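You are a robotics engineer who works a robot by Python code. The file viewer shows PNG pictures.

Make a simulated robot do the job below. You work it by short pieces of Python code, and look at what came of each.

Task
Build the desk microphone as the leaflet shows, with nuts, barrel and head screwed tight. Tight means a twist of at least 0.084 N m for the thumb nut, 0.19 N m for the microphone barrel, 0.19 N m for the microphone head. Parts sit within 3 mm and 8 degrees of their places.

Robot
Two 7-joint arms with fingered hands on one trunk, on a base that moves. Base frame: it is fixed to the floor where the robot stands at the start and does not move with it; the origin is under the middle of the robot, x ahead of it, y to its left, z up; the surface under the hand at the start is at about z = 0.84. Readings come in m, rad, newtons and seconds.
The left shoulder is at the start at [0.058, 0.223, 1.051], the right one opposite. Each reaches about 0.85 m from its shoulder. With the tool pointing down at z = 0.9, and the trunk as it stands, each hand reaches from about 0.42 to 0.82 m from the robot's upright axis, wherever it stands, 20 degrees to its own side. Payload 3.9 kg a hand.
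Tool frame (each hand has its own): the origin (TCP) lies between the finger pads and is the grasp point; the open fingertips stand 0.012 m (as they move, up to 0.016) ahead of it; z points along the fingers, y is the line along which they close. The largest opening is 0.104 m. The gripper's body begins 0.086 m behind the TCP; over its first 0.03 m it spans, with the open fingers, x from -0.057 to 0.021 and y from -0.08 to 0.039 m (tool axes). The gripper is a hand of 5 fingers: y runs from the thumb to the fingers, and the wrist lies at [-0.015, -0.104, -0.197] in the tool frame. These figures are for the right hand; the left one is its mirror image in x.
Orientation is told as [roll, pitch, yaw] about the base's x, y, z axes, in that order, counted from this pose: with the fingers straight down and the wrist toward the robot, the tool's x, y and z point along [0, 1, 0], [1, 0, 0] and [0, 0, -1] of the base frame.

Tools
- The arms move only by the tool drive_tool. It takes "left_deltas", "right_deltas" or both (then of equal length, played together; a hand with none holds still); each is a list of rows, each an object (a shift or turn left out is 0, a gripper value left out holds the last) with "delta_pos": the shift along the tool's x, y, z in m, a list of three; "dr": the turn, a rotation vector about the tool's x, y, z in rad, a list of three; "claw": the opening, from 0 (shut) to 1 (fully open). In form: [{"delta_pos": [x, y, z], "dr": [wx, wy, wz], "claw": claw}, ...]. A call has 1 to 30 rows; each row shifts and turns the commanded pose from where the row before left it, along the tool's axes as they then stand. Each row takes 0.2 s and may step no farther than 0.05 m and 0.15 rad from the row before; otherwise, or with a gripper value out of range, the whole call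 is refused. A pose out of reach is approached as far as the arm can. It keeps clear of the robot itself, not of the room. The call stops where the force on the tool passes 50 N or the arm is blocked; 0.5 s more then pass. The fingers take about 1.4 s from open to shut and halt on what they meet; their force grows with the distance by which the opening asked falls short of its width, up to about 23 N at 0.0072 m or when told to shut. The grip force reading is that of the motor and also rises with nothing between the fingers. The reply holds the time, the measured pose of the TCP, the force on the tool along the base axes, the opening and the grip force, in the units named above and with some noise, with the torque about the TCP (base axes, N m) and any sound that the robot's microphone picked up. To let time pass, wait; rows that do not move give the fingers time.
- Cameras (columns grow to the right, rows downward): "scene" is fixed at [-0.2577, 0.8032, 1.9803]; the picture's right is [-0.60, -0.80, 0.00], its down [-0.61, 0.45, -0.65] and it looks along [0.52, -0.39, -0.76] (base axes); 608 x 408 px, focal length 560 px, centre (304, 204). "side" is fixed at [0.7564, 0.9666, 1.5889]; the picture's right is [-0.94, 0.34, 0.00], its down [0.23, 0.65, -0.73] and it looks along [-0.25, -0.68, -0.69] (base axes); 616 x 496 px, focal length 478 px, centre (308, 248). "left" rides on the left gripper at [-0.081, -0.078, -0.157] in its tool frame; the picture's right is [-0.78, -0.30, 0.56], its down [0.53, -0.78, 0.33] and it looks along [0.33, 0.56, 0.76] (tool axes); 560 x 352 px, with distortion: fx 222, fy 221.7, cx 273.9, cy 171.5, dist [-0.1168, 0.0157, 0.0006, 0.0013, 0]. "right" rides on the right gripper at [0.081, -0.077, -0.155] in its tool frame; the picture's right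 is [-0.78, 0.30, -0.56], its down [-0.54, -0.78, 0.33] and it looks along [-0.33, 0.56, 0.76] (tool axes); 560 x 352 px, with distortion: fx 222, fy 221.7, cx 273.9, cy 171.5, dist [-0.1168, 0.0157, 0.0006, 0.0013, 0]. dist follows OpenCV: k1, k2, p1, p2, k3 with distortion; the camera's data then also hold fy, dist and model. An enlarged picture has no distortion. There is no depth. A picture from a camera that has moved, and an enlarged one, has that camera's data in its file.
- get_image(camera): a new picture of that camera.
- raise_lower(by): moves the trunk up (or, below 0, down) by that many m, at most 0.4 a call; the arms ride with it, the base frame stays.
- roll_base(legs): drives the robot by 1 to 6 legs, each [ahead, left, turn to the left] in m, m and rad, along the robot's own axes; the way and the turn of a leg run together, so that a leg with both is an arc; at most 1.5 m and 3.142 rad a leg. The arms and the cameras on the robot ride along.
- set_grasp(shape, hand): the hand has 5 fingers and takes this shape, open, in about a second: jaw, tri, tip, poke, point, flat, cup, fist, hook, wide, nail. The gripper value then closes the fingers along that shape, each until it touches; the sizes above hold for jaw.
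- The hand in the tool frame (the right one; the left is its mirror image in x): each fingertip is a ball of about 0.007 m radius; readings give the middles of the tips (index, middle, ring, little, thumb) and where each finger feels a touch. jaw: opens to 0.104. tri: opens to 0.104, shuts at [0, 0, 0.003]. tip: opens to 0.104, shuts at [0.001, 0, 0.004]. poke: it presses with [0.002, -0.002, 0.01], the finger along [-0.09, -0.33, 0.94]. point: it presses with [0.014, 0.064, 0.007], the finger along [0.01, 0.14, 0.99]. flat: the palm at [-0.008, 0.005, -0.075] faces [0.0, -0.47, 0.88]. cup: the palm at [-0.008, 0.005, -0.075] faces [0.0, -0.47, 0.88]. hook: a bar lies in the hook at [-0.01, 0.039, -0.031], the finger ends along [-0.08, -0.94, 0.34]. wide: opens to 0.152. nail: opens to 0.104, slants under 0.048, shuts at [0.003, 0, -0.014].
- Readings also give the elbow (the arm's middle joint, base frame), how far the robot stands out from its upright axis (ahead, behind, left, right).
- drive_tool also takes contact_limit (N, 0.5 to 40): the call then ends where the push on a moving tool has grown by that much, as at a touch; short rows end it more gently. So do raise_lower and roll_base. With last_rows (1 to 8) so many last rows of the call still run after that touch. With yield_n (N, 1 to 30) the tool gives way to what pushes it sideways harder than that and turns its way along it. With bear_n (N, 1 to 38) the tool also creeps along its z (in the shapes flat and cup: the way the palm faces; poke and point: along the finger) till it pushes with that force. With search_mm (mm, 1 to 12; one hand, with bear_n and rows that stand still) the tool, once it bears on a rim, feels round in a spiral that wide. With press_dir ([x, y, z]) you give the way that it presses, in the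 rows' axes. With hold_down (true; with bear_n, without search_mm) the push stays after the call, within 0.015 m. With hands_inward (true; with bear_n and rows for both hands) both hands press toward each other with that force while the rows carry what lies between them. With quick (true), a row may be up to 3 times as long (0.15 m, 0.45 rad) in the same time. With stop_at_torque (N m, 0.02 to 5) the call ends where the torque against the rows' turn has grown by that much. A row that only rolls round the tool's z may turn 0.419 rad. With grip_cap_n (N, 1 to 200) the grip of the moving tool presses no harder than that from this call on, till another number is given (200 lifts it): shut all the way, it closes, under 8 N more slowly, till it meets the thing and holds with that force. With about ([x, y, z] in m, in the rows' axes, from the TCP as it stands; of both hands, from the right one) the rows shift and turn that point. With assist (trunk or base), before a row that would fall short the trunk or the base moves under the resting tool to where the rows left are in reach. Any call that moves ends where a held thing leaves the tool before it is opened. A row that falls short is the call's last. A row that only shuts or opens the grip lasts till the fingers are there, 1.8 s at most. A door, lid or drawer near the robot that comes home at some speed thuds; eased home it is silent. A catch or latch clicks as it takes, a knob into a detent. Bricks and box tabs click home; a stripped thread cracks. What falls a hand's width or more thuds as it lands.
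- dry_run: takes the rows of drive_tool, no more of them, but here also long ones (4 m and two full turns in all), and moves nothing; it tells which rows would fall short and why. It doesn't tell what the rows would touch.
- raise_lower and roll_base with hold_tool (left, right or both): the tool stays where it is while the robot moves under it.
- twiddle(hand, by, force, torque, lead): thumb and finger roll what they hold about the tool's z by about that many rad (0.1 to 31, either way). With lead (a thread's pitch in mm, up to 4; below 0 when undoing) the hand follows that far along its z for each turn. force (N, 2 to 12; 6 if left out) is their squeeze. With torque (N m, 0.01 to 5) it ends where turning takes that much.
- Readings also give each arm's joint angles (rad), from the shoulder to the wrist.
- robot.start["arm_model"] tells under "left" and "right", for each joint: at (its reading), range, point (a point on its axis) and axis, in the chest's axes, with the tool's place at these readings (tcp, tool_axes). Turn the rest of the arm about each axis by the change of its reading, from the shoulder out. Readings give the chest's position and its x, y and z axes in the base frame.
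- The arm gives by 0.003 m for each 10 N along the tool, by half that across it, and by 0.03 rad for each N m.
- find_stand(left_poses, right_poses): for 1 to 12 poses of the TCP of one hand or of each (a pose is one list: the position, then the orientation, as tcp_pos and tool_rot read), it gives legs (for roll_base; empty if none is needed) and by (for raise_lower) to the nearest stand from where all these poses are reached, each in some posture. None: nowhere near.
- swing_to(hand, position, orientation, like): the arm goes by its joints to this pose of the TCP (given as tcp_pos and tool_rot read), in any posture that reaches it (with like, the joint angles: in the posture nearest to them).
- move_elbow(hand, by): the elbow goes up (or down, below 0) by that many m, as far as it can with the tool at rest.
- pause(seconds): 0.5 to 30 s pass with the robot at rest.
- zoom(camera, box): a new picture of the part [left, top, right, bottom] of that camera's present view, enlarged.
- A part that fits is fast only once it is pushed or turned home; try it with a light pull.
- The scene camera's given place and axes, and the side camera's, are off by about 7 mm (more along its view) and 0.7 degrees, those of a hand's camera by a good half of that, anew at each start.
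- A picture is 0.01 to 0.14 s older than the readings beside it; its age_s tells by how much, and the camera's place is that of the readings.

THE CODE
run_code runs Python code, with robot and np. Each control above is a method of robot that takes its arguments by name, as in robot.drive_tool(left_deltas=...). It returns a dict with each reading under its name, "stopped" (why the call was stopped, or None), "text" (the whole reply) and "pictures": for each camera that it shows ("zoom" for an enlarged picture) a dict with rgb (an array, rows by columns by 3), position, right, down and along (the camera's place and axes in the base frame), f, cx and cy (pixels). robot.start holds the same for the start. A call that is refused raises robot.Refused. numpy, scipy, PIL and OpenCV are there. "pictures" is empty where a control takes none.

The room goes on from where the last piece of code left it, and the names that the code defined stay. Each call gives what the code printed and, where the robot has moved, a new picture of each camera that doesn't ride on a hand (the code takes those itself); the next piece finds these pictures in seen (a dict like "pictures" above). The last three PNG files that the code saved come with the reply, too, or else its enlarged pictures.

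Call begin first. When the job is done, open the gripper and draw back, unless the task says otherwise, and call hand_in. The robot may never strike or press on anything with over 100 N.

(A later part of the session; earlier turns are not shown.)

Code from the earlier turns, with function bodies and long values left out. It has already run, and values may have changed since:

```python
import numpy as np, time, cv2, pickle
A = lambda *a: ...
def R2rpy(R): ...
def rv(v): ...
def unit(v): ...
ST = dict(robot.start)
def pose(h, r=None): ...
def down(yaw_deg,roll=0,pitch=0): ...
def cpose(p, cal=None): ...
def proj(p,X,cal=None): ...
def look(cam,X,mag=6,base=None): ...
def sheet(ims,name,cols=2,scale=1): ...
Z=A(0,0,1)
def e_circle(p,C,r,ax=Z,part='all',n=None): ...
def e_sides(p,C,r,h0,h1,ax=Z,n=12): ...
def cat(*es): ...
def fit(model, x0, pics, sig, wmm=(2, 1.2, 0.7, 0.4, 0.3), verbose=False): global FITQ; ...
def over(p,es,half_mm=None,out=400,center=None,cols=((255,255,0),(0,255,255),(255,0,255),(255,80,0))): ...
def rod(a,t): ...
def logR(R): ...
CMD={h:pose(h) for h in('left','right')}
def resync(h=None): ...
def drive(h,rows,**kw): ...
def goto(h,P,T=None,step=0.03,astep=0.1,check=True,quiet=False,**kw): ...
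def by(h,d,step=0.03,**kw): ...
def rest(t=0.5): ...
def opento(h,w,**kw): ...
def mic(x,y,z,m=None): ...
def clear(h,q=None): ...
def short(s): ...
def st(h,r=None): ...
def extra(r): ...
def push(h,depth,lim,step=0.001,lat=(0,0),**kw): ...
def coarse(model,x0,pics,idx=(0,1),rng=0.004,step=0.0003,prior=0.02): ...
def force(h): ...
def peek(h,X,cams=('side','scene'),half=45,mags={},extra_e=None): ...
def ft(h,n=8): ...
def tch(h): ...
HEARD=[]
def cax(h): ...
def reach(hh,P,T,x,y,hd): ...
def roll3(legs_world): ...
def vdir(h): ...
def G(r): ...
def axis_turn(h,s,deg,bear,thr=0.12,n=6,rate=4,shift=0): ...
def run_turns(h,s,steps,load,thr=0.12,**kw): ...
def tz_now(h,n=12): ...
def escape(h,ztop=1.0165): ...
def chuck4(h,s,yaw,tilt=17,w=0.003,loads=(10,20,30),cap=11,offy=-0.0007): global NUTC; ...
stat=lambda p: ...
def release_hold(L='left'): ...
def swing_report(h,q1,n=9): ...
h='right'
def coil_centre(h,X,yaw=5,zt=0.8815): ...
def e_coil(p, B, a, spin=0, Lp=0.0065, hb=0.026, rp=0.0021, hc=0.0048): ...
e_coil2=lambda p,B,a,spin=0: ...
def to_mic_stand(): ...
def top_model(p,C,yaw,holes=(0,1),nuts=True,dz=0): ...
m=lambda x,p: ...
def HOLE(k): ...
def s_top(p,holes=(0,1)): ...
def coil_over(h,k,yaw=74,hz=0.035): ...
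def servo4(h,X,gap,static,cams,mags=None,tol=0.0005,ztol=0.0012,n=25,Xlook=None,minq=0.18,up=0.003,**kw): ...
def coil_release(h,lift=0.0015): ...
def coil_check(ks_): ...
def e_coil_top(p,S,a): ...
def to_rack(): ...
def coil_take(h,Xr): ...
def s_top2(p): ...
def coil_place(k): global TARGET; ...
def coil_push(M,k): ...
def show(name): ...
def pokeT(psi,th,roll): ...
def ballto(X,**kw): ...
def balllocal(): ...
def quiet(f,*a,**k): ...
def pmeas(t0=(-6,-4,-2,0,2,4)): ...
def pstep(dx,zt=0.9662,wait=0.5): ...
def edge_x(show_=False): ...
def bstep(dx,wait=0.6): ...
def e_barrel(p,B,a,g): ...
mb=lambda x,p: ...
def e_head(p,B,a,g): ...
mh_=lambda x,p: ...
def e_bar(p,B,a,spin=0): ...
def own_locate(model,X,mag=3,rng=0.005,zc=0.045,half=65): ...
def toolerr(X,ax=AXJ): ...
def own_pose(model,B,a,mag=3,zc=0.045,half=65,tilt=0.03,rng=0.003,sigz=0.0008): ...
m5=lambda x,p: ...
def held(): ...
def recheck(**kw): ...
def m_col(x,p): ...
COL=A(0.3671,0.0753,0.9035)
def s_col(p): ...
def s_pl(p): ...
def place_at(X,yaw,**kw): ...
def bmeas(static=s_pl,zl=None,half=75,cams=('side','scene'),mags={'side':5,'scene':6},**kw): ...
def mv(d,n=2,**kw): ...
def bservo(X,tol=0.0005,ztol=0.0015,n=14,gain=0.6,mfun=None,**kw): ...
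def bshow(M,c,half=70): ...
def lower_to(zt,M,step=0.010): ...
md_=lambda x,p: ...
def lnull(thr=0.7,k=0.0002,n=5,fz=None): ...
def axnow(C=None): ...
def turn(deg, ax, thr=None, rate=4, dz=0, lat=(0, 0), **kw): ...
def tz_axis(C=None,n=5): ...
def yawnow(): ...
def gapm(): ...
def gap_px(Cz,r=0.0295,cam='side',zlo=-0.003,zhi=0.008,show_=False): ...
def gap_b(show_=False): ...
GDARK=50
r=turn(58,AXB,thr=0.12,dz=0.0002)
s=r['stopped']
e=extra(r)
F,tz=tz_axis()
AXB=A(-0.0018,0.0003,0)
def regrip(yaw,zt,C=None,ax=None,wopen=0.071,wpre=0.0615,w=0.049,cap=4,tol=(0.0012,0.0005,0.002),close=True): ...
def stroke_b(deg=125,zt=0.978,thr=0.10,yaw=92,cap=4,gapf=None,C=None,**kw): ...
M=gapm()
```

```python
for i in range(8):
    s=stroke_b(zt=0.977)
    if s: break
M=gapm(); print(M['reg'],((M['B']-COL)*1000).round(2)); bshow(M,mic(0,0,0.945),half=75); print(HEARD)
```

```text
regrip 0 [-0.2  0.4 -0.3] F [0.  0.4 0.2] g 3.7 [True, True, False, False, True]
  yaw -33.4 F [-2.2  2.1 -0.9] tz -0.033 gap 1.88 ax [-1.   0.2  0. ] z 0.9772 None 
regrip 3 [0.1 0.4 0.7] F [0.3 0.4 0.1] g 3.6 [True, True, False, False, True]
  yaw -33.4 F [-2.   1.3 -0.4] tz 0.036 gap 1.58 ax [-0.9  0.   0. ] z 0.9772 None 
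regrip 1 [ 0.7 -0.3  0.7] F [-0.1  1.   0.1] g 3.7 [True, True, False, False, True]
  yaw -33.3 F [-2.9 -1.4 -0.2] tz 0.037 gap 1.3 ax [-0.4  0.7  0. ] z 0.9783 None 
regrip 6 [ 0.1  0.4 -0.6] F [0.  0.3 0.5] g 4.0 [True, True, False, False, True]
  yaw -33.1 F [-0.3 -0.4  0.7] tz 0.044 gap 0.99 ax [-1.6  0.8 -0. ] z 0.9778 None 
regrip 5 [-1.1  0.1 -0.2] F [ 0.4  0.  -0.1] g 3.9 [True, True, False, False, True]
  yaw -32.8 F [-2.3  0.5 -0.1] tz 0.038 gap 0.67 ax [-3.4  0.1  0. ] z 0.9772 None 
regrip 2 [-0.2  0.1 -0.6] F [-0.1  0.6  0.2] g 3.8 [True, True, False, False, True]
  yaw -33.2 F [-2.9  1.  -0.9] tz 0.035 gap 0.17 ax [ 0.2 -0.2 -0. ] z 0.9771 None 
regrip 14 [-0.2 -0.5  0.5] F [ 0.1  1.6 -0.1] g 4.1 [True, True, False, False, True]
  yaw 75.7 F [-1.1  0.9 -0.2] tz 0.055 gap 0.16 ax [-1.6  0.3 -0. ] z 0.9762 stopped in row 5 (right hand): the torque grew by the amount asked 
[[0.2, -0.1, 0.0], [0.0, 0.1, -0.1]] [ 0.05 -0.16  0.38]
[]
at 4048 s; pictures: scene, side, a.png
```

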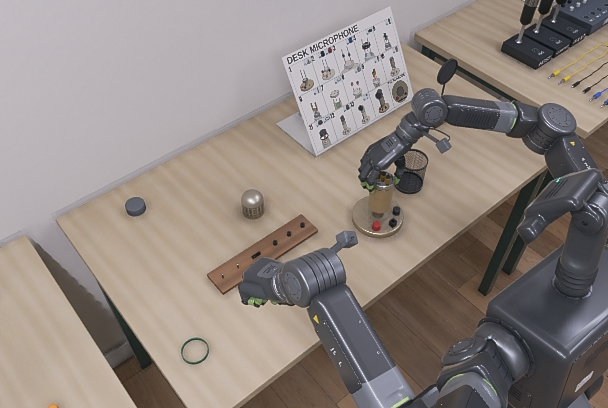

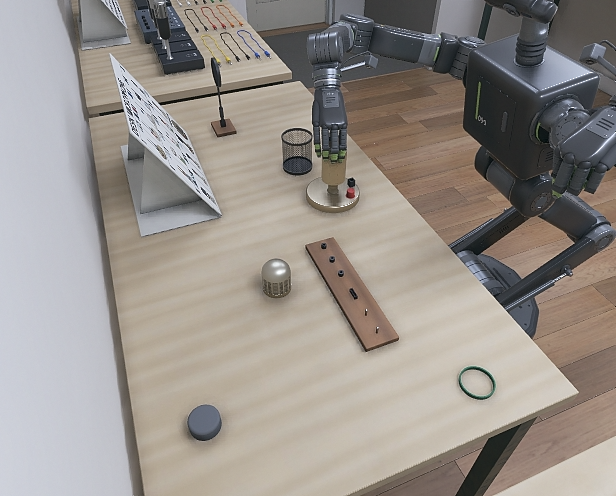

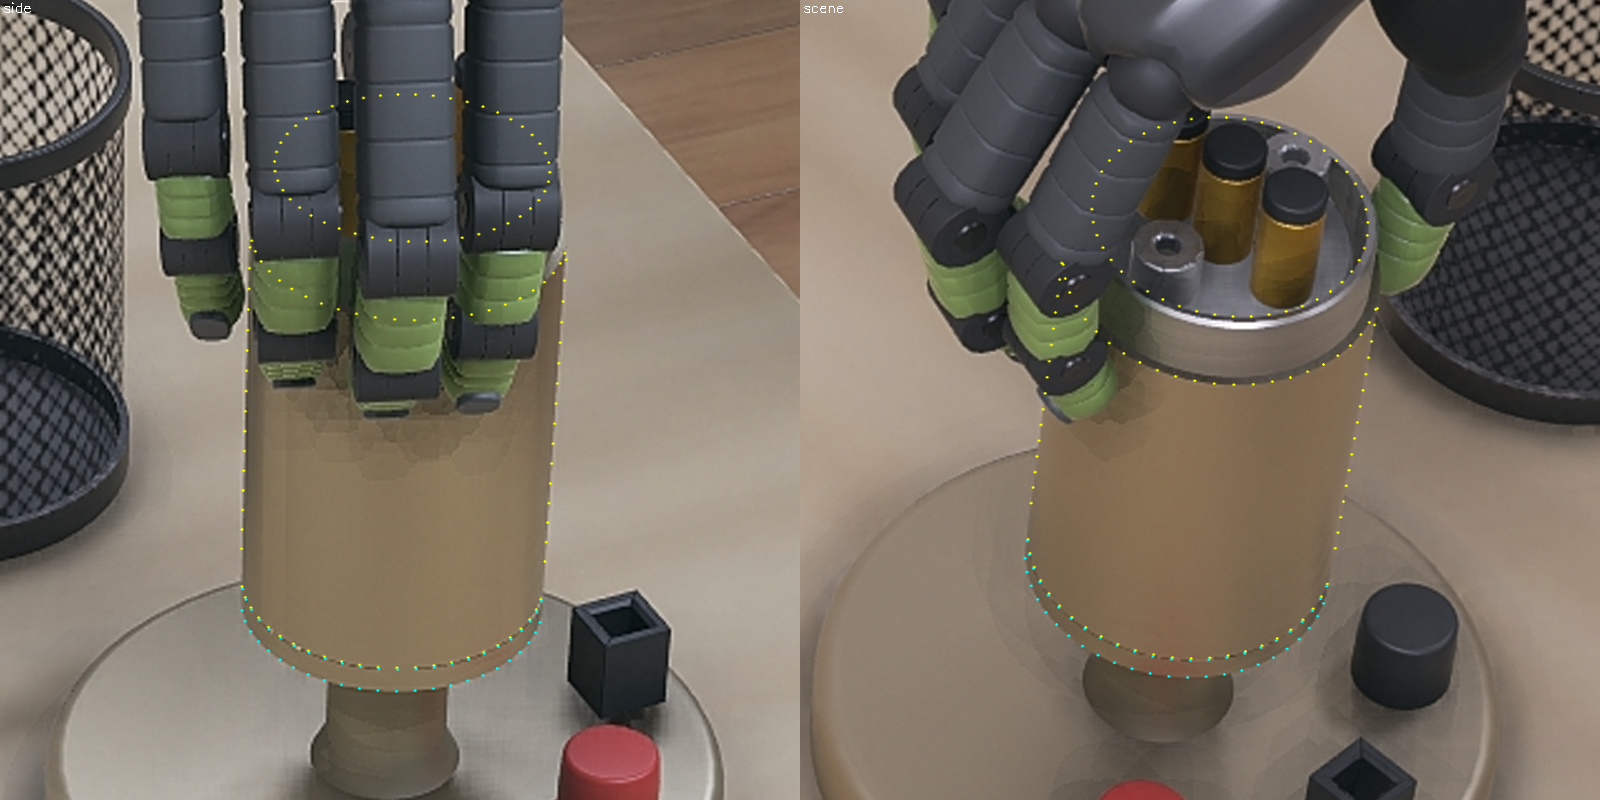

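```python
def knob_uv():
    p=look('side',mic(-0.03,0.038,0.87),6); im=p['rgb'].astype(float); m=(im[...,0]-im[...,1]>60)&(im[...,0]-im[...,2]>50)
    v,u=np.nonzero(m); c=np.array(proj(p,mic(-0.03,0.038,0.87))).ravel(); k=np.hypot(u-c[0],v-c[1])<45
    J=np.array([np.array(proj(p,mic(-0.03,0.038,0.87)+d)).ravel()-c for d in (A(0.001,0,0),A(0,0.001,0))]).T
    return np.linalg.solve(J,A(u[k].mean(),v[k].mean())-c)
K0=knob_uv(); print(K0.round(2))
opento(h,0.047,grip_cap_n=13); rest(0.8); print(st(h),tch(h))
def tighten(target,deg=3,n=20,C=None,gapf=None,dzdeg=0.001/360):
    for i in range(n):
        r=turn(deg,axnow(C)*0.5+AXB*0.5,rate=1.5,dz=deg*dzdeg); s=r['stopped']; e=extra(r); rest(); F,tz=tz_axis(C,6); k=knob_uv()-K0
        print('  yaw',round(yawnow(),1),'F',F.round(1),'tz',round(tz,3),'gap',round((gapf or gap_b)(),2),'knob',k.round(1),'g',ST['right_finger_force'],short(s),e)
        if s or tz>target or np.linalg.norm(k)>1.2 or np.linalg.norm(F[:2])>5: break
    return tz
tighten(0.25,n=10)
```

```text
[-2.41  0.02]
r p=[0.3655 0.0753 0.9764] rpy=[ 0.3  0.  75.6] F=[-2.   0.4 -0. ] T=[0.06, -0.03, 0.0] w=0.05 g=9.3 [[5.6, 28.4, 3.5], [-10.5, 27.9, 4.4], None, None, [0.3, -28.7, 2.7]]
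  yaw 73.1 F [-2.   1.1  0.1] tz 0.137 gap 0.14 knob [-0.1 -0.1] g 10.1 None 
  yaw 70.2 F [-0.5  2.2 -0.2] tz 0.172 gap 0.13 knob [-0.  -0.1] g 10.4 None 
  yaw 67.2 F [-2.6  1.3  0. ] tz 0.153 gap 0.15 knob [-0.  -0.1] g 10.2 None 
  yaw 64.5 F [-0.9  0.   0.2] tz 0.253 gap 0.11 knob [ 0. -0.] g 9.9 None
at 4062 s; pictures: scene, side, 7756_zoom.png, 7765_zoom.png, 7766_zoom.png
```

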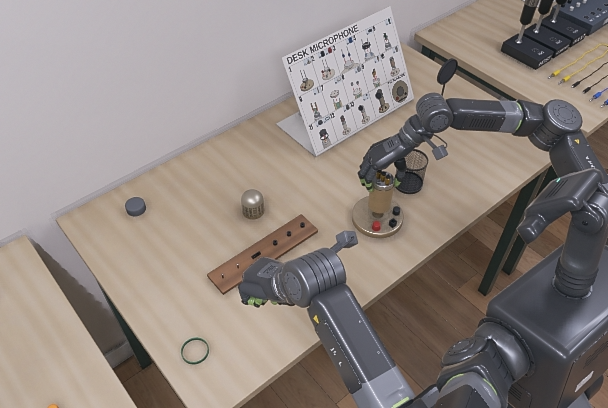

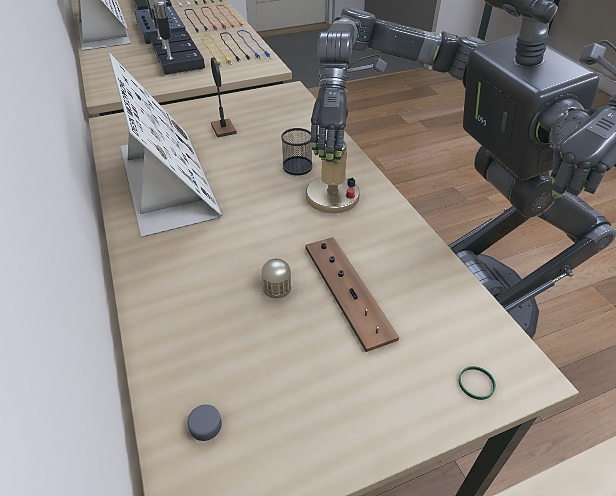

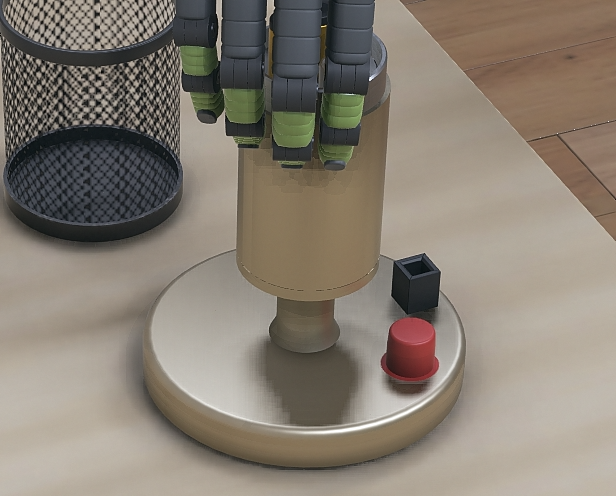

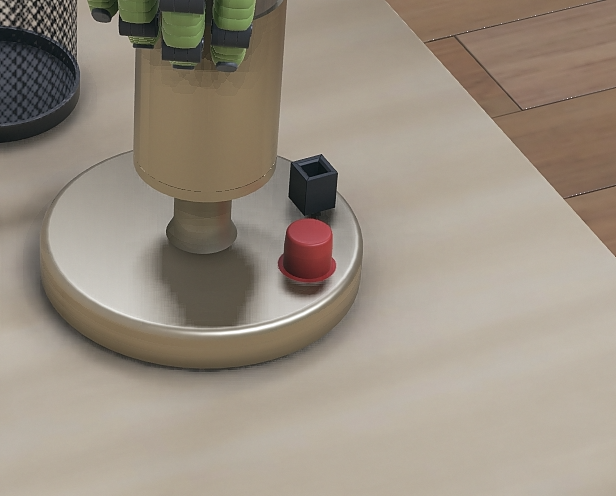

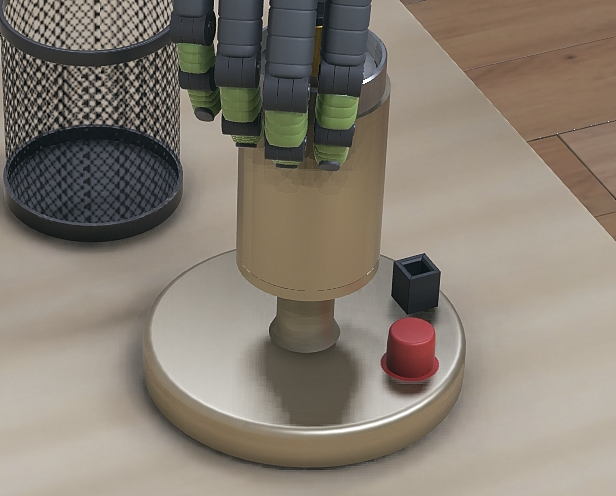

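```python
print(tz_axis(n=10))
tighten(0.28,deg=1.5,n=10); print(tz_axis(n=10),HEARD,tch(h))
```

```text
(array([-0.812,  0.214, -0.01 ]), np.float64(0.21230639999999998))
  yaw 62.7 F [-2.5  1.1  0.2] tz 0.246 gap 0.11 knob [ 0.  -0.1] g 10.1 None 
  yaw 61.4 F [-2.3  0.8  0. ] tz 0.251 gap 0.12 knob [ 0.1 -0. ] g 10.4 None 
  yaw 59.9 F [-2.4  1.2  0.2] tz 0.283 gap 0.12 knob [0.1 0. ] g 10.3 None 
(array([-2.515,  1.167, -0.05 ]), np.float64(0.28957140000000003)) [] [[4.1, 27.9, 4.3], [-10.6, 28.7, 3.6], None, None, [-1.1, -28.3, 3.3]]
at 4077 s; pictures: scene, side, 7797_zoom.png, 7806_zoom.png, 7807_zoom.png
```

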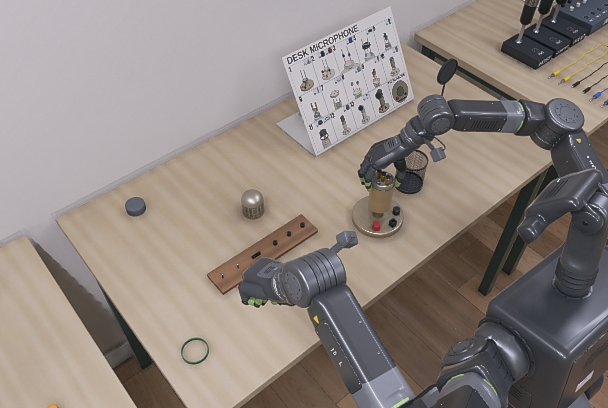

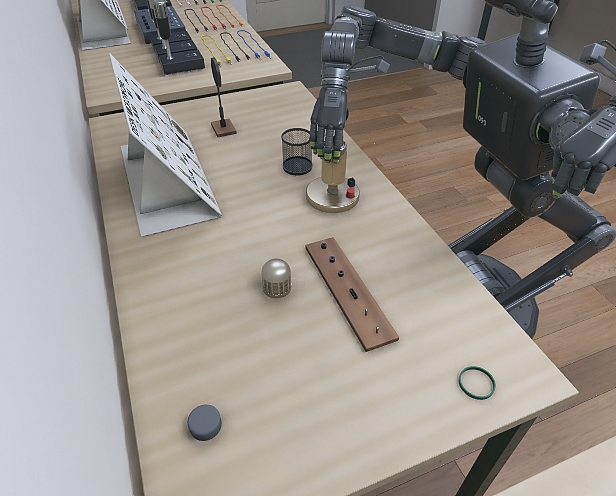

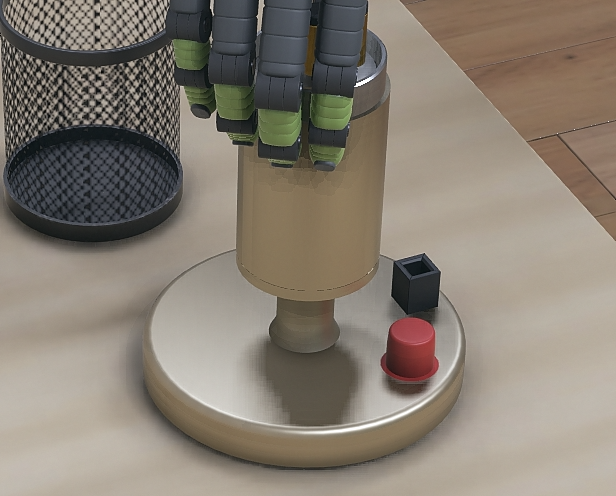

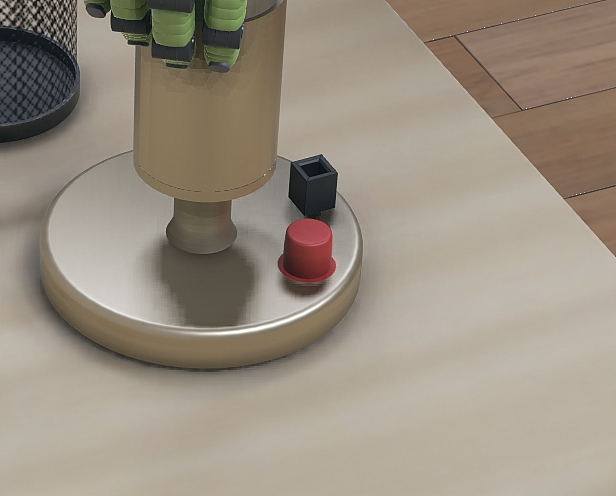

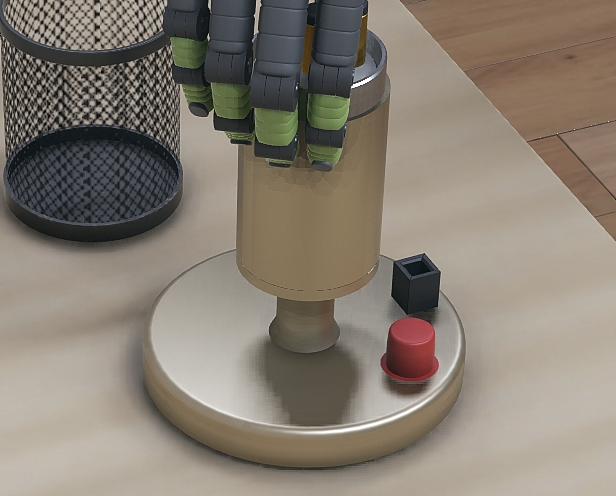

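```python
opento(h,0.056,grip_cap_n=8); opento(h,0.075); rest(); print(st(h),tch(h))
G(by(h,A(0,0,0.06),step=0.008,contact_limit=2)); G(by(h,A(0,-0.03,0.08),step=0.02))
print('knob',(knob_uv()-K0).round(2),'gap',gap_b())
pics=[look(c,mic(0,0,0.96),6) for c in('side','scene')]
m5=lambda x,p:e_bar(p,x[:3],unit(A(x[3],x[4],1)))
x=fit(m5,A(*COL,0,0),pics,[0.001,0.001,0.001,0.02,0.02]); print(((x[:3]-COL)*1000).round(1),np.degrees(x[3:]).round(1),FITQ)
ims=coil_check([-1,0,1])
sheet(ims+[over(p,[m5(x,p)],75,600,center=mic(0,0,0.955)) for p in pics],'a.png',2)
```

```text
r p=[0.3643 0.0772 0.9749] rpy=[ 0.3  0.2 59.4] F=[-0.  -0.1  0.3] T=[-0.04, -0.02, 0.03] w=0.076 g=0.0 [None, None, None, None, None]
r p=[0.3644 0.0769 1.0359] rpy=[ 0.3  0.2 59.4] F=[-0.3  0.5  0.4] T=[0.01, -0.02, -0.01] w=0.076 g=0.0 
r p=[0.3632 0.0474 1.1143] rpy=[ 0.2  0.1 59.4] F=[ 0.5 -0.2  1.1] T=[0.03, 0.02, 0.01] w=0.076 g=0.1 
knob [0.22 0.04] gap 0.12912169
[ 0.4 -0.2 -0.1] [0. 0.] [0.72, 0.74]
 coil -1 foot off mm [-0.5  0.4  0.9] tilt [ 0.5 -1.2] [0.6, 0.62]
 coil 0 foot off mm [0.1 0.1 1.1] tilt [0.5 0.2] [0.56, 0.64]
 coil 1 foot off mm [-0.3  0.4  0.7] tilt [ 0.2 -0.6] [0.55, 0.58]
at 4084 s; pictures: scene, side, a.png
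```

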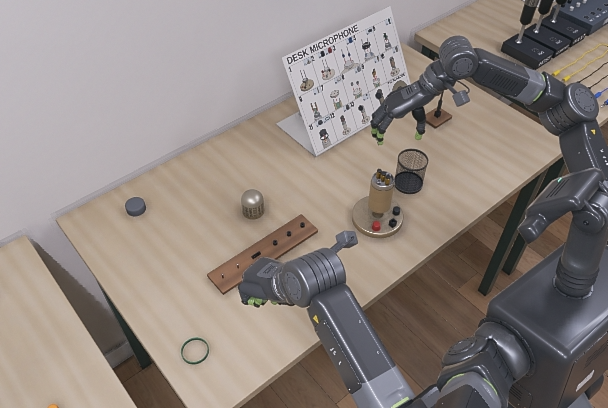

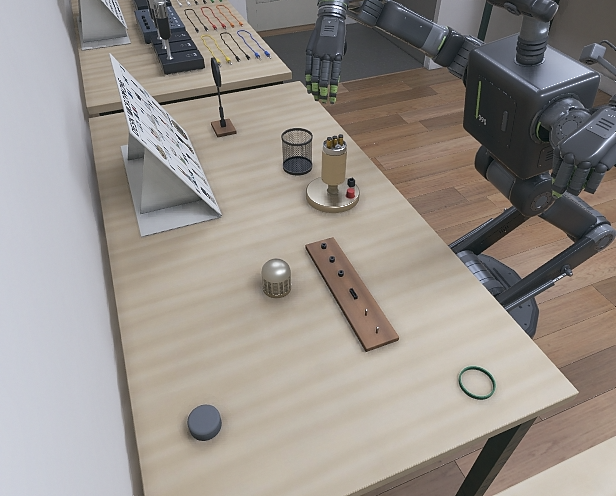

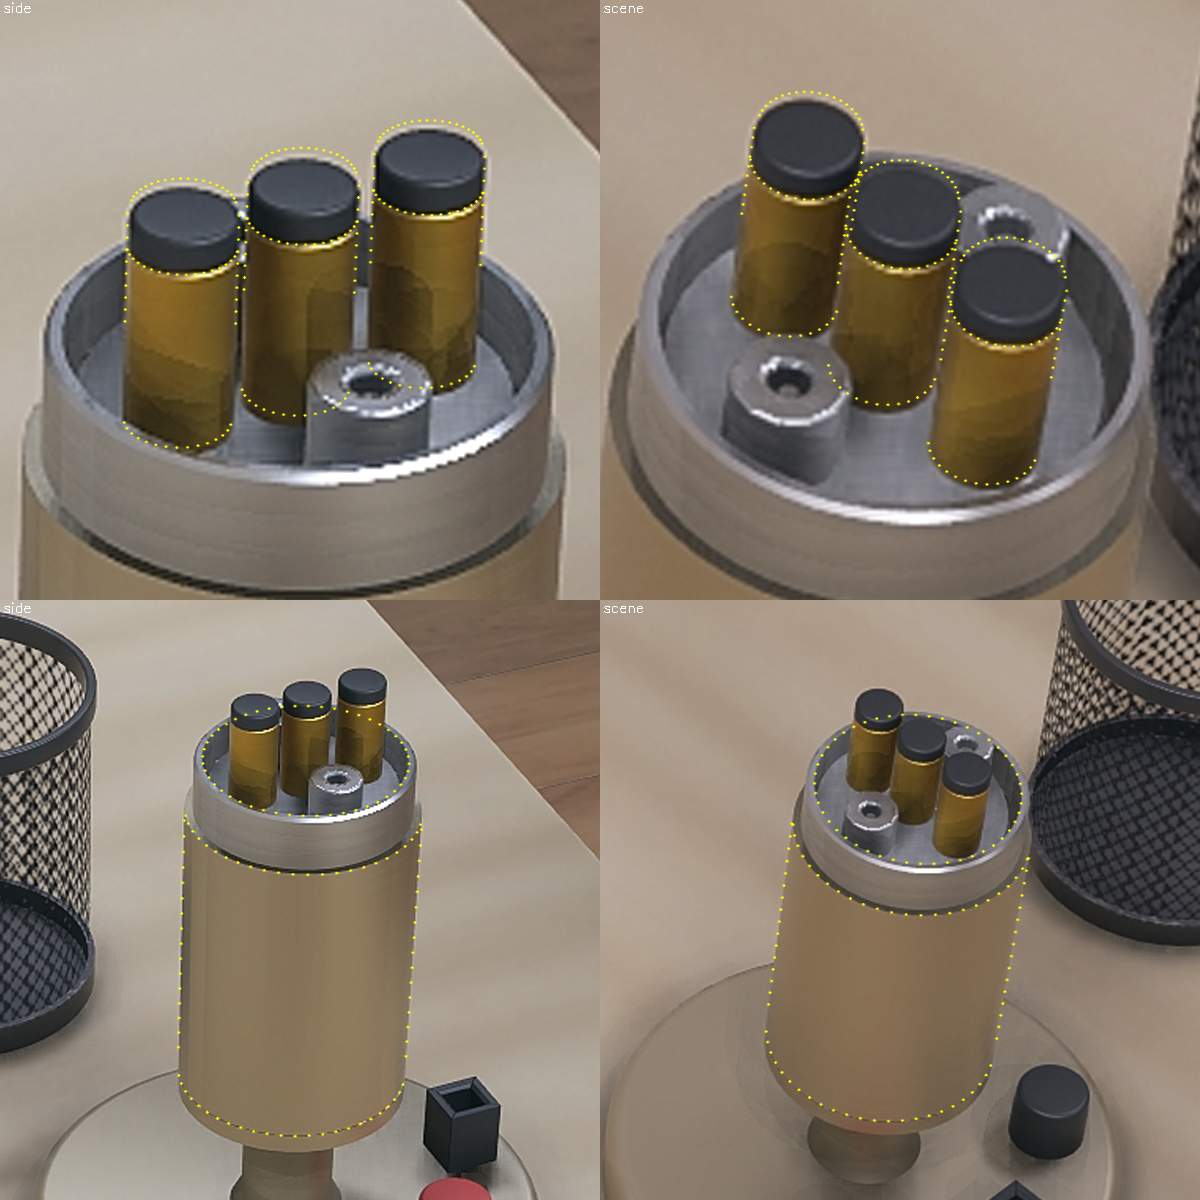

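```python
COL=A(0.3674,0.0752,0.9035)
pn=[look(c,mic(0,0,0.99),6) for c in('side','scene')]
mn=lambda x,p:cat(e_sides(p,A(x[0],x[1],0.9815),x[2],0.003,0.011,Z,8),e_circle(p,A(x[0],x[1],0.9955),0.0254,Z,'near'),e_circle(p,A(x[0],x[1],0.9815),0.0295,Z,'near'))
xn=fit(mn,A(COL[0],COL[1],0.0275),pn,[0.001,0.001,0.001]); print('neck',xn.round(4),FITQ)
def e_ring(p,B,a,spin=0,g=None):
    ro,ri,hh=GR if g is None else g; a=unit(a)
    return cat(e_circle(p,B,ro,a,'near'),e_circle(p,B+a*hh,ro,a,'all'),e_circle(p,B+a*hh,ri,a,'all'),e_circle(p,B,ri,a,'far'))
pr=[look(c,A(0.33,0.654,0.845),6) for c in('side','scene')]
mr=lambda x,p:e_ring(p,x[:3],Z,g=x[3:]); best=None
for ro in (0.029,0.030,0.031):
    x=coarse(mr,A(0.3297,0.654,0.8405,ro,ro-0.002,0.006),pr,(0,1),0.003); x=fit(mr,x,pr,[0.002,0.002,0.001,0.001,0.001,0.001],(1,0.7,0.4,0.3)); print('ring',x.round(4),FITQ)
    if best is None or sum(FITQ)>best[0]: best=(sum(FITQ),x)
XR=best[1]
pf=[look(c,A(0.785,0.57,0.85),6) for c in('side','scene')]
def e_foam(p,B,a,spin=0,g=None):
    r,hh,rt=GF if g is None else g; a=unit(a)
    return cat(e_circle(p,B,r,a,'near'),e_sides(p,B,r,0.002,hh-0.004,a,8),e_circle(p,B+a*hh,rt,a,'far'))
mf=lambda x,p:e_foam(p,x[:3],Z,g=x[3:])
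x=coarse(mf,A(0.789,0.571,0.8405,0.024,0.022,0.023),pf,(0,1),0.006); XF=fit(mf,x,pf,[0.002,0.002,0.0007,0.002,0.003,0.002],(3,2,1,0.7,0.4,0.3)); print('foam',XF.round(4),FITQ)
sheet([over(pn[0],[mn(xn,pn[0])],40,600),over(pr[0],[mr(XR,pr[0])],40,600),over(pf[0],[mf(XF,pf[0])],40,600),over(pn[1],[mn(xn,pn[1])],40,600),over(pr[1],[mr(XR,pr[1])],40,600),over(pf[1],[mf(XF,pf[1])],40,600)],'a.png',3)
```

```text
neck [0.3675 0.0751 0.0275] [0.82, 0.78]
ring [0.3298 0.6527 0.8404 0.0293 0.0272 0.0059] [0.38, 0.36]
ring [0.3297 0.6539 0.8412 0.0305 0.028  0.0073] [0.98, 0.97]
ring [0.3297 0.6528 0.8393 0.0313 0.0292 0.0068] [0.39, 0.39]
foam [0.7892 0.5688 0.8404 0.0259 0.021  0.0256] [0.91, 1.0]
at 4084 s; pictures: a.png
```

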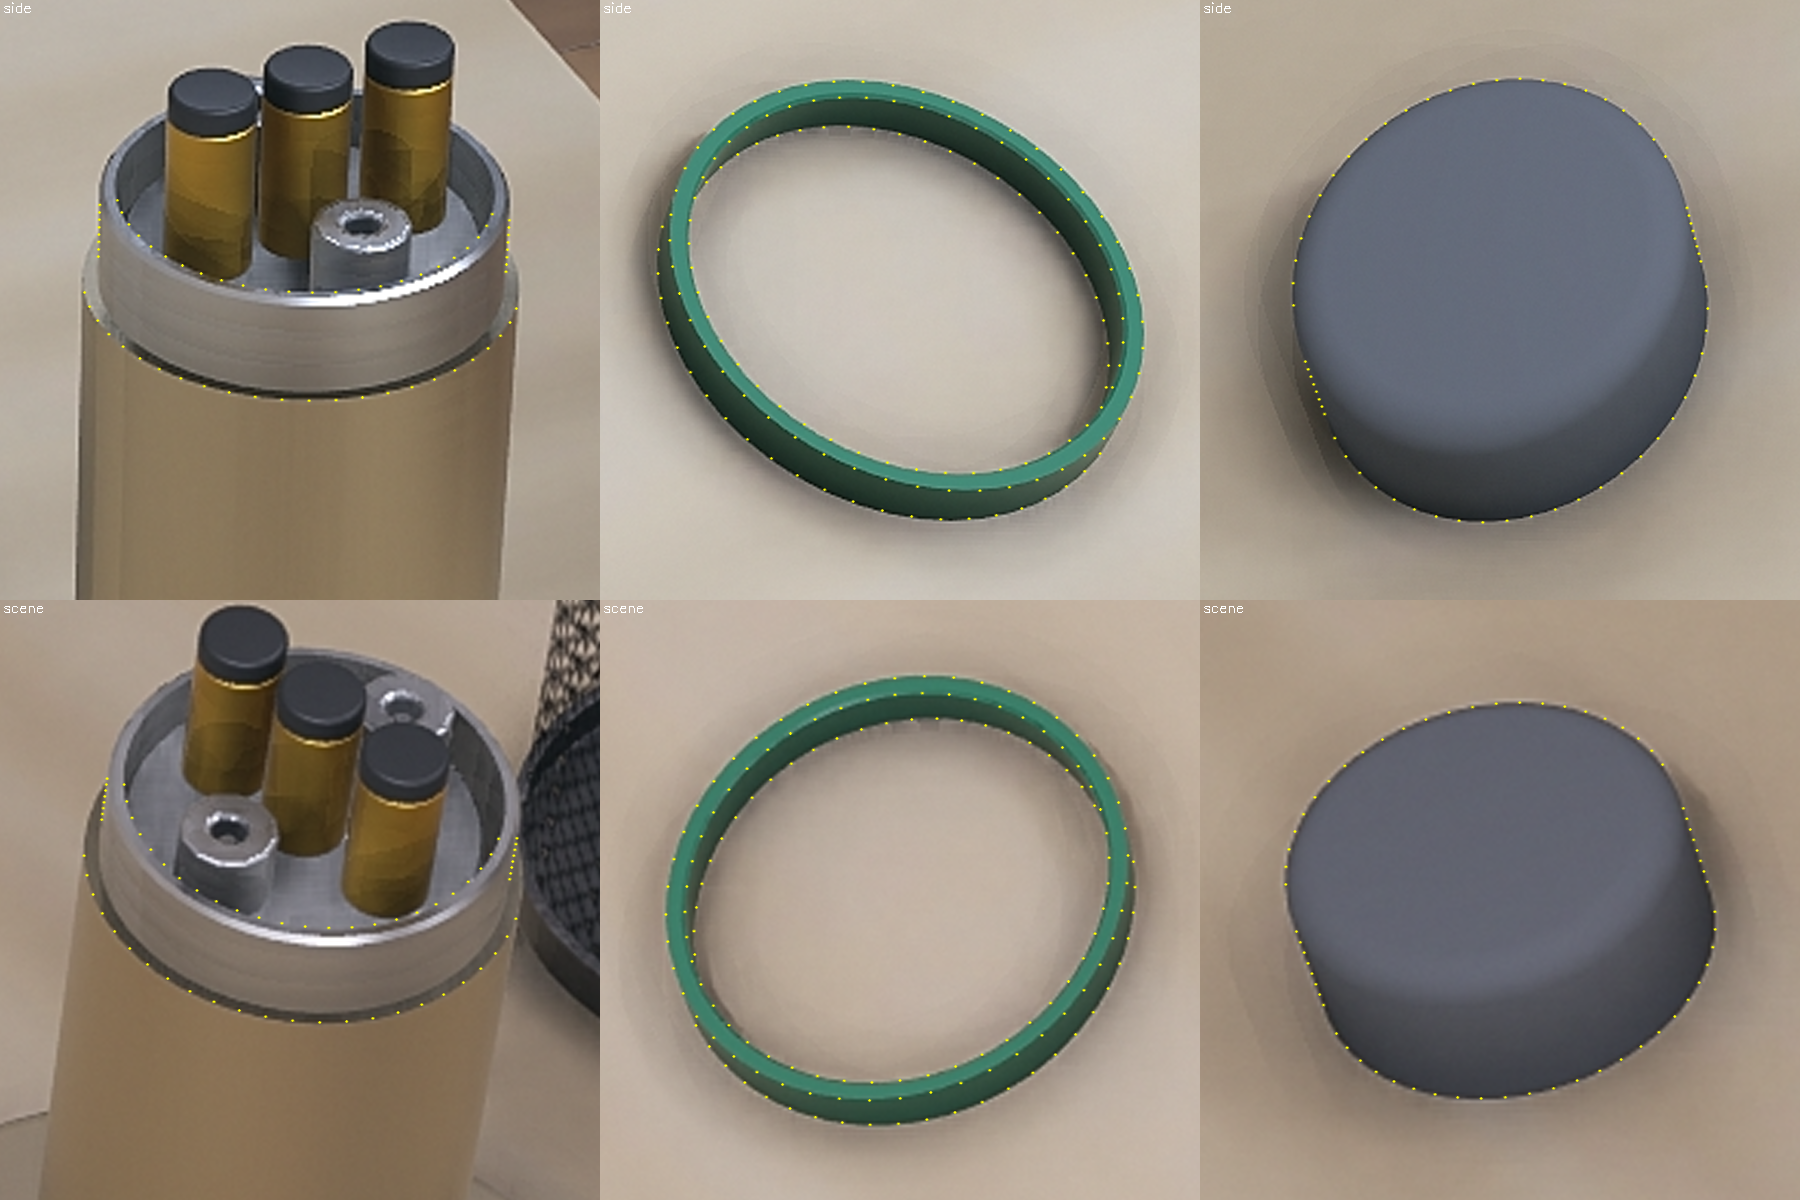

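```python
GR=A(0.0305,0.028,0.0073); XRING=A(0.3297,0.6539,0.8412); GF=A(0.0259,0.021,0.0256); XFOAM=A(0.7892,0.5688,0.8404)
for b in ((-0.2,0.48,0.4),(-0.2,0.48,0.6),(-0.22,0.60,0.3)):
    print(b,[(y_,np.round(reach(h,XRING+Z*0.012,down(y_),*b),2).tolist()) for y_ in (30,60,90)])
G(goto(h,A(0.35,-0.05,1.125),down(45)))
r=roll3([(-0.2,0.48,0.45)]); resync(); print(st(h))
G(goto(h,XRING+Z*0.075,down(65))); print(ST['right_joint angles'],clear(h))
x,im=own_locate(e_ring,XRING,mag=3,zc=0.004,half=45,rng=0.004); print(x.round(4),FITQ)
sheet([im]+peek(h,XRING+Z*0.03,('side','scene'),half=70,mags={'side':4,'scene':5}),'a.png',3)
```

```text
(-0.2, 0.48, 0.4) [(30, [0.0, 0.66, 1.8]), (60, [0.0, 0.77, 1.74]), (90, [0.0, 0.96, 1.55])]
(-0.2, 0.48, 0.6) [(30, [0.0, 0.53, 1.99]), (60, [0.1, 0.58, 1.94]), (90, [0.0, 0.75, 1.76])]
(-0.22, 0.6, 0.3) [(30, [0.0, 0.58, 1.93]), (60, [0.0, 0.69, 1.82]), (90, [0.0, 0.91, 1.6])]
r p=[ 0.3486 -0.0487  1.1245] rpy=[ 0.2 -0.1 44.7] F=[ 0.7  0.2 -0.4] T=[-0.02, -0.02, -0.01] w=0.076 g=0.1 
base [-0.1971, 0.4898, 0.443] None 
r p=[0.332  0.6065 1.1244] rpy=[ 0.2 -0.1 71.3] F=[-0.1  0.1  0.1] T=[-0.02, 0.01, -0.02] w=0.076 g=0.0
r p=[0.3305 0.6534 0.9165] rpy=[ 0.   0.  64.8] F=[ 0.4  0.1 -0.1] T=[0.0, -0.01, -0.03] w=0.076 g=0.0 
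[1.967, 0.684, -1.662, 1.777, 1.471, -0.998, 0.48] mic 138mm
[0.3319 0.6547 0.8409] [0.96]
at 4094 s; pictures: scene, side, a.png
```

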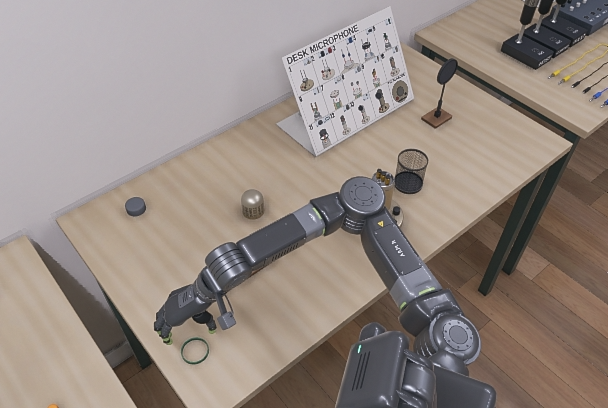

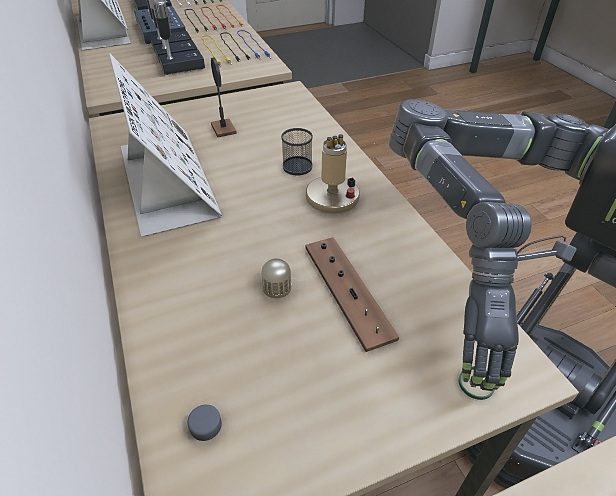

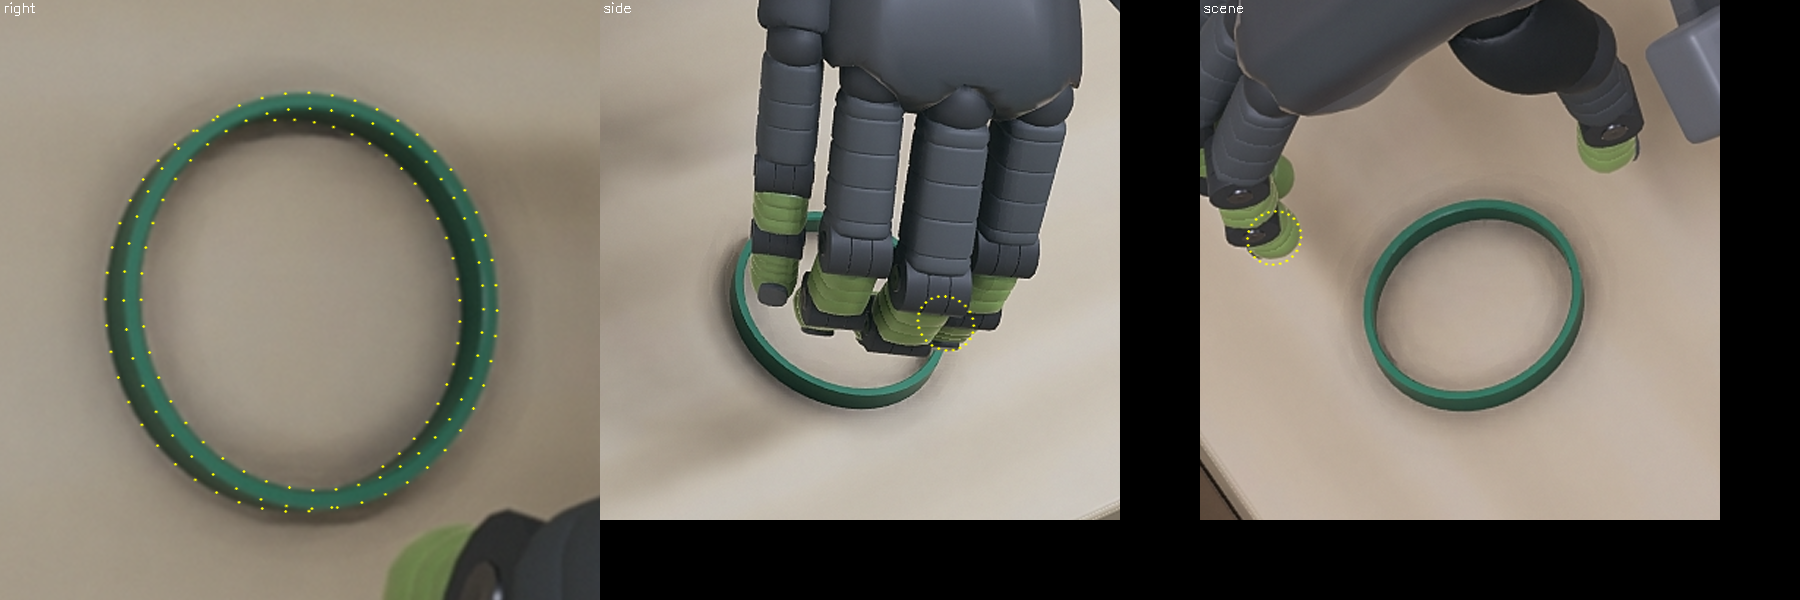

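```python
XR0=x.copy(); AXR=A(-0.0025,0.0005,0)
opento(h,0.067)
T=down(65)@rv(A(np.radians(-1.3),0,0)); print('thumb z',(T@A(0,-0.036,0.003))[2],'finger z',(T@A(0,0.036,0.0045))[2])
G(goto(h,A(XR0[0],XR0[1],0.867)-T@AXR,T,step=0.008,contact_limit=3)); rest()
def centre(X,ax,zt,tol=(0.001,0.0006,0.002),n=20):
    for i in range(n):
        P,T=pose(h); e=T.T@(A(X[0],X[1],zt)-P)-ax
        if (np.abs(e)<tol).all(): break
        G(drive(h,[{'delta_pos':(e*0.25).tolist()}]*2+[{}],contact_limit=3)); rest()
    return i,(e*1000).round(1)
x,im=own_locate(e_ring,XR0,mag=3,zc=0.004,half=45,rng=0.003); print(x.round(4),FITQ); XR0=x
print(centre(XR0,AXR,0.8615,tol=(0.0012,0.001,0.002)))
s=push(h,0.013,2.0,step=0.0008); print(tch(h)); P,T=pose(h)
print('tips world z',[round((P+T@np.array(t))[2]-0.8412,4) for t in ST['right_fingertips']],'err',toolerr(XR0,AXR).round(4))
sheet([im]+peek(h,XRING+Z*0.01,('side','scene'),half=55,mags={'side':5,'scene':6}),'a.png',3)
```

```text
thumb z -0.0038159718365882236 finger z -0.0036820977333320132
r p=[0.329  0.6562 0.8674] rpy=[ 0.1 -1.1 65. ] F=[ 0.5 -0.1  0. ] T=[-0.01, 0.03, 0.0] w=0.0671 g=0.1 
[0.3286 0.6562 0.8408] [0.87]
(4, array([-0.5, -0.9,  0.7]))
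r p=[0.3267 0.6562 0.8521] rpy=[ 0.1 -1.1 65. ] F=[0.7 0.2 0.5] T=[-0.05, 0.02, -0.01] w=0.0671 g=0.1 | stopped in row 15 (right hand): touch 
[None, None, None, None, [4.4, -45.7, 11.5]]
tips world z [np.float64(0.0078), np.float64(0.0082), np.float64(0.0118), np.float64(0.0248), np.float64(0.0075)] err [0.0008 0.0003 0.    ]
at 4107 s; pictures: scene, side, a.png
```

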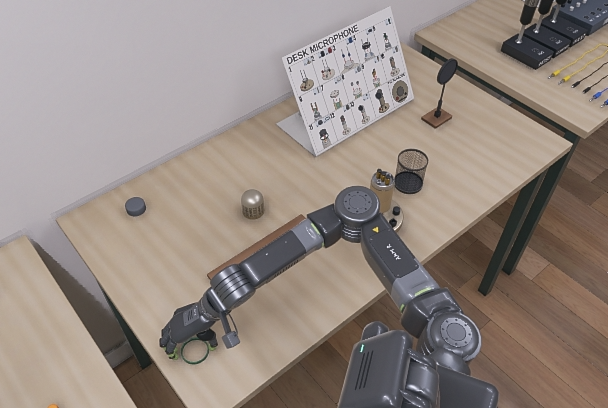

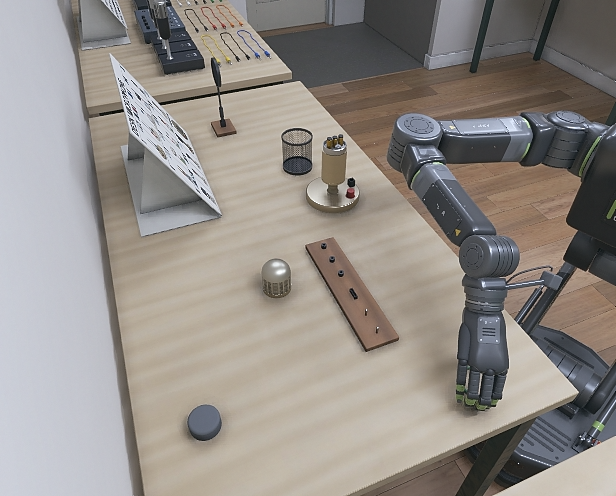

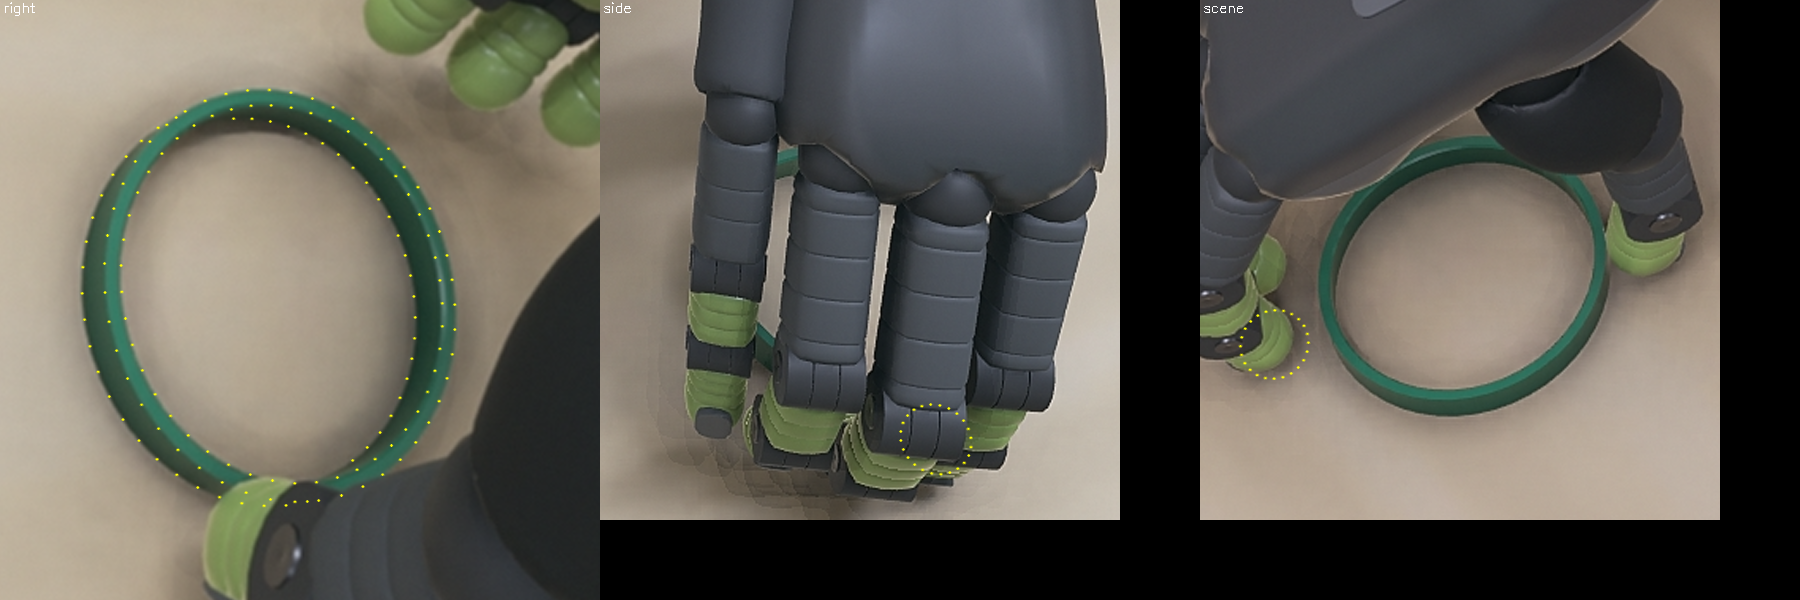

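```python
mv(A(0,0,0.002)); P,T=CMD[h]; T2=down(65)@rv(A(np.radians(-0.2),0,0)); G(goto(h,P,T2,quiet=True)); opento(h,0.061); rest()
print(centre(XR0,AXR,0.8545,tol=(0.0012,0.0008,0.0015)))
r=drive(h,[{}]*8,bear_n=4,press_dir=vdir(h)); print(short(r['stopped']),extra(r)); print(st(h),tch(h)); P,T=pose(h)
def tipz(z0=0.8412,n=4):
    o=[]
    for i in range(n):
        rest(0.5); P,T=pose(h); o.append([(P+T@np.array(t))[2]-z0 for t in ST['right_fingertips']])
    return (np.mean(o,0)*1000).round(1)
print(tipz(),toolerr(XR0,AXR).round(4),st(h))
x,im=own_locate(e_ring,XR0,mag=3,zc=0.004,half=45,rng=0.002); print(x.round(4),FITQ,toolerr(x,AXR).round(4))
sheet([im]+peek(h,XRING+Z*0.01,('side','scene'),half=55,mags={'side':5,'scene':6}),'a.png',3)
```

```text
(4, array([ 0. , -0.1,  0.5]))
None 
r p=[0.327  0.6568 0.8518] rpy=[-0.1 -0.3 64.9] F=[-0.3  0.2  2.8] T=[-0.07, 0.04, 0.01] w=0.0617 g=0.1 [None, [-7.1, 37.2, 12.3], None, None, [3.6, -43.6, 12.1]]
[ 6.6  7.  11.1 23.5  7.3] [ 0.0009 -0.0006 -0.    ] r p=[0.3272 0.6569 0.8518] rpy=[ 0.  -0.4 65. ] F=[-0.5  0.2  2.9] T=[-0.13, 0.1, -0.01] w=0.061 g=0.1
[0.3315 0.6575 0.8407] [0.65] [-0.0011  0.0019  0.    ]
at 4119 s; pictures: scene, side, a.png
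```

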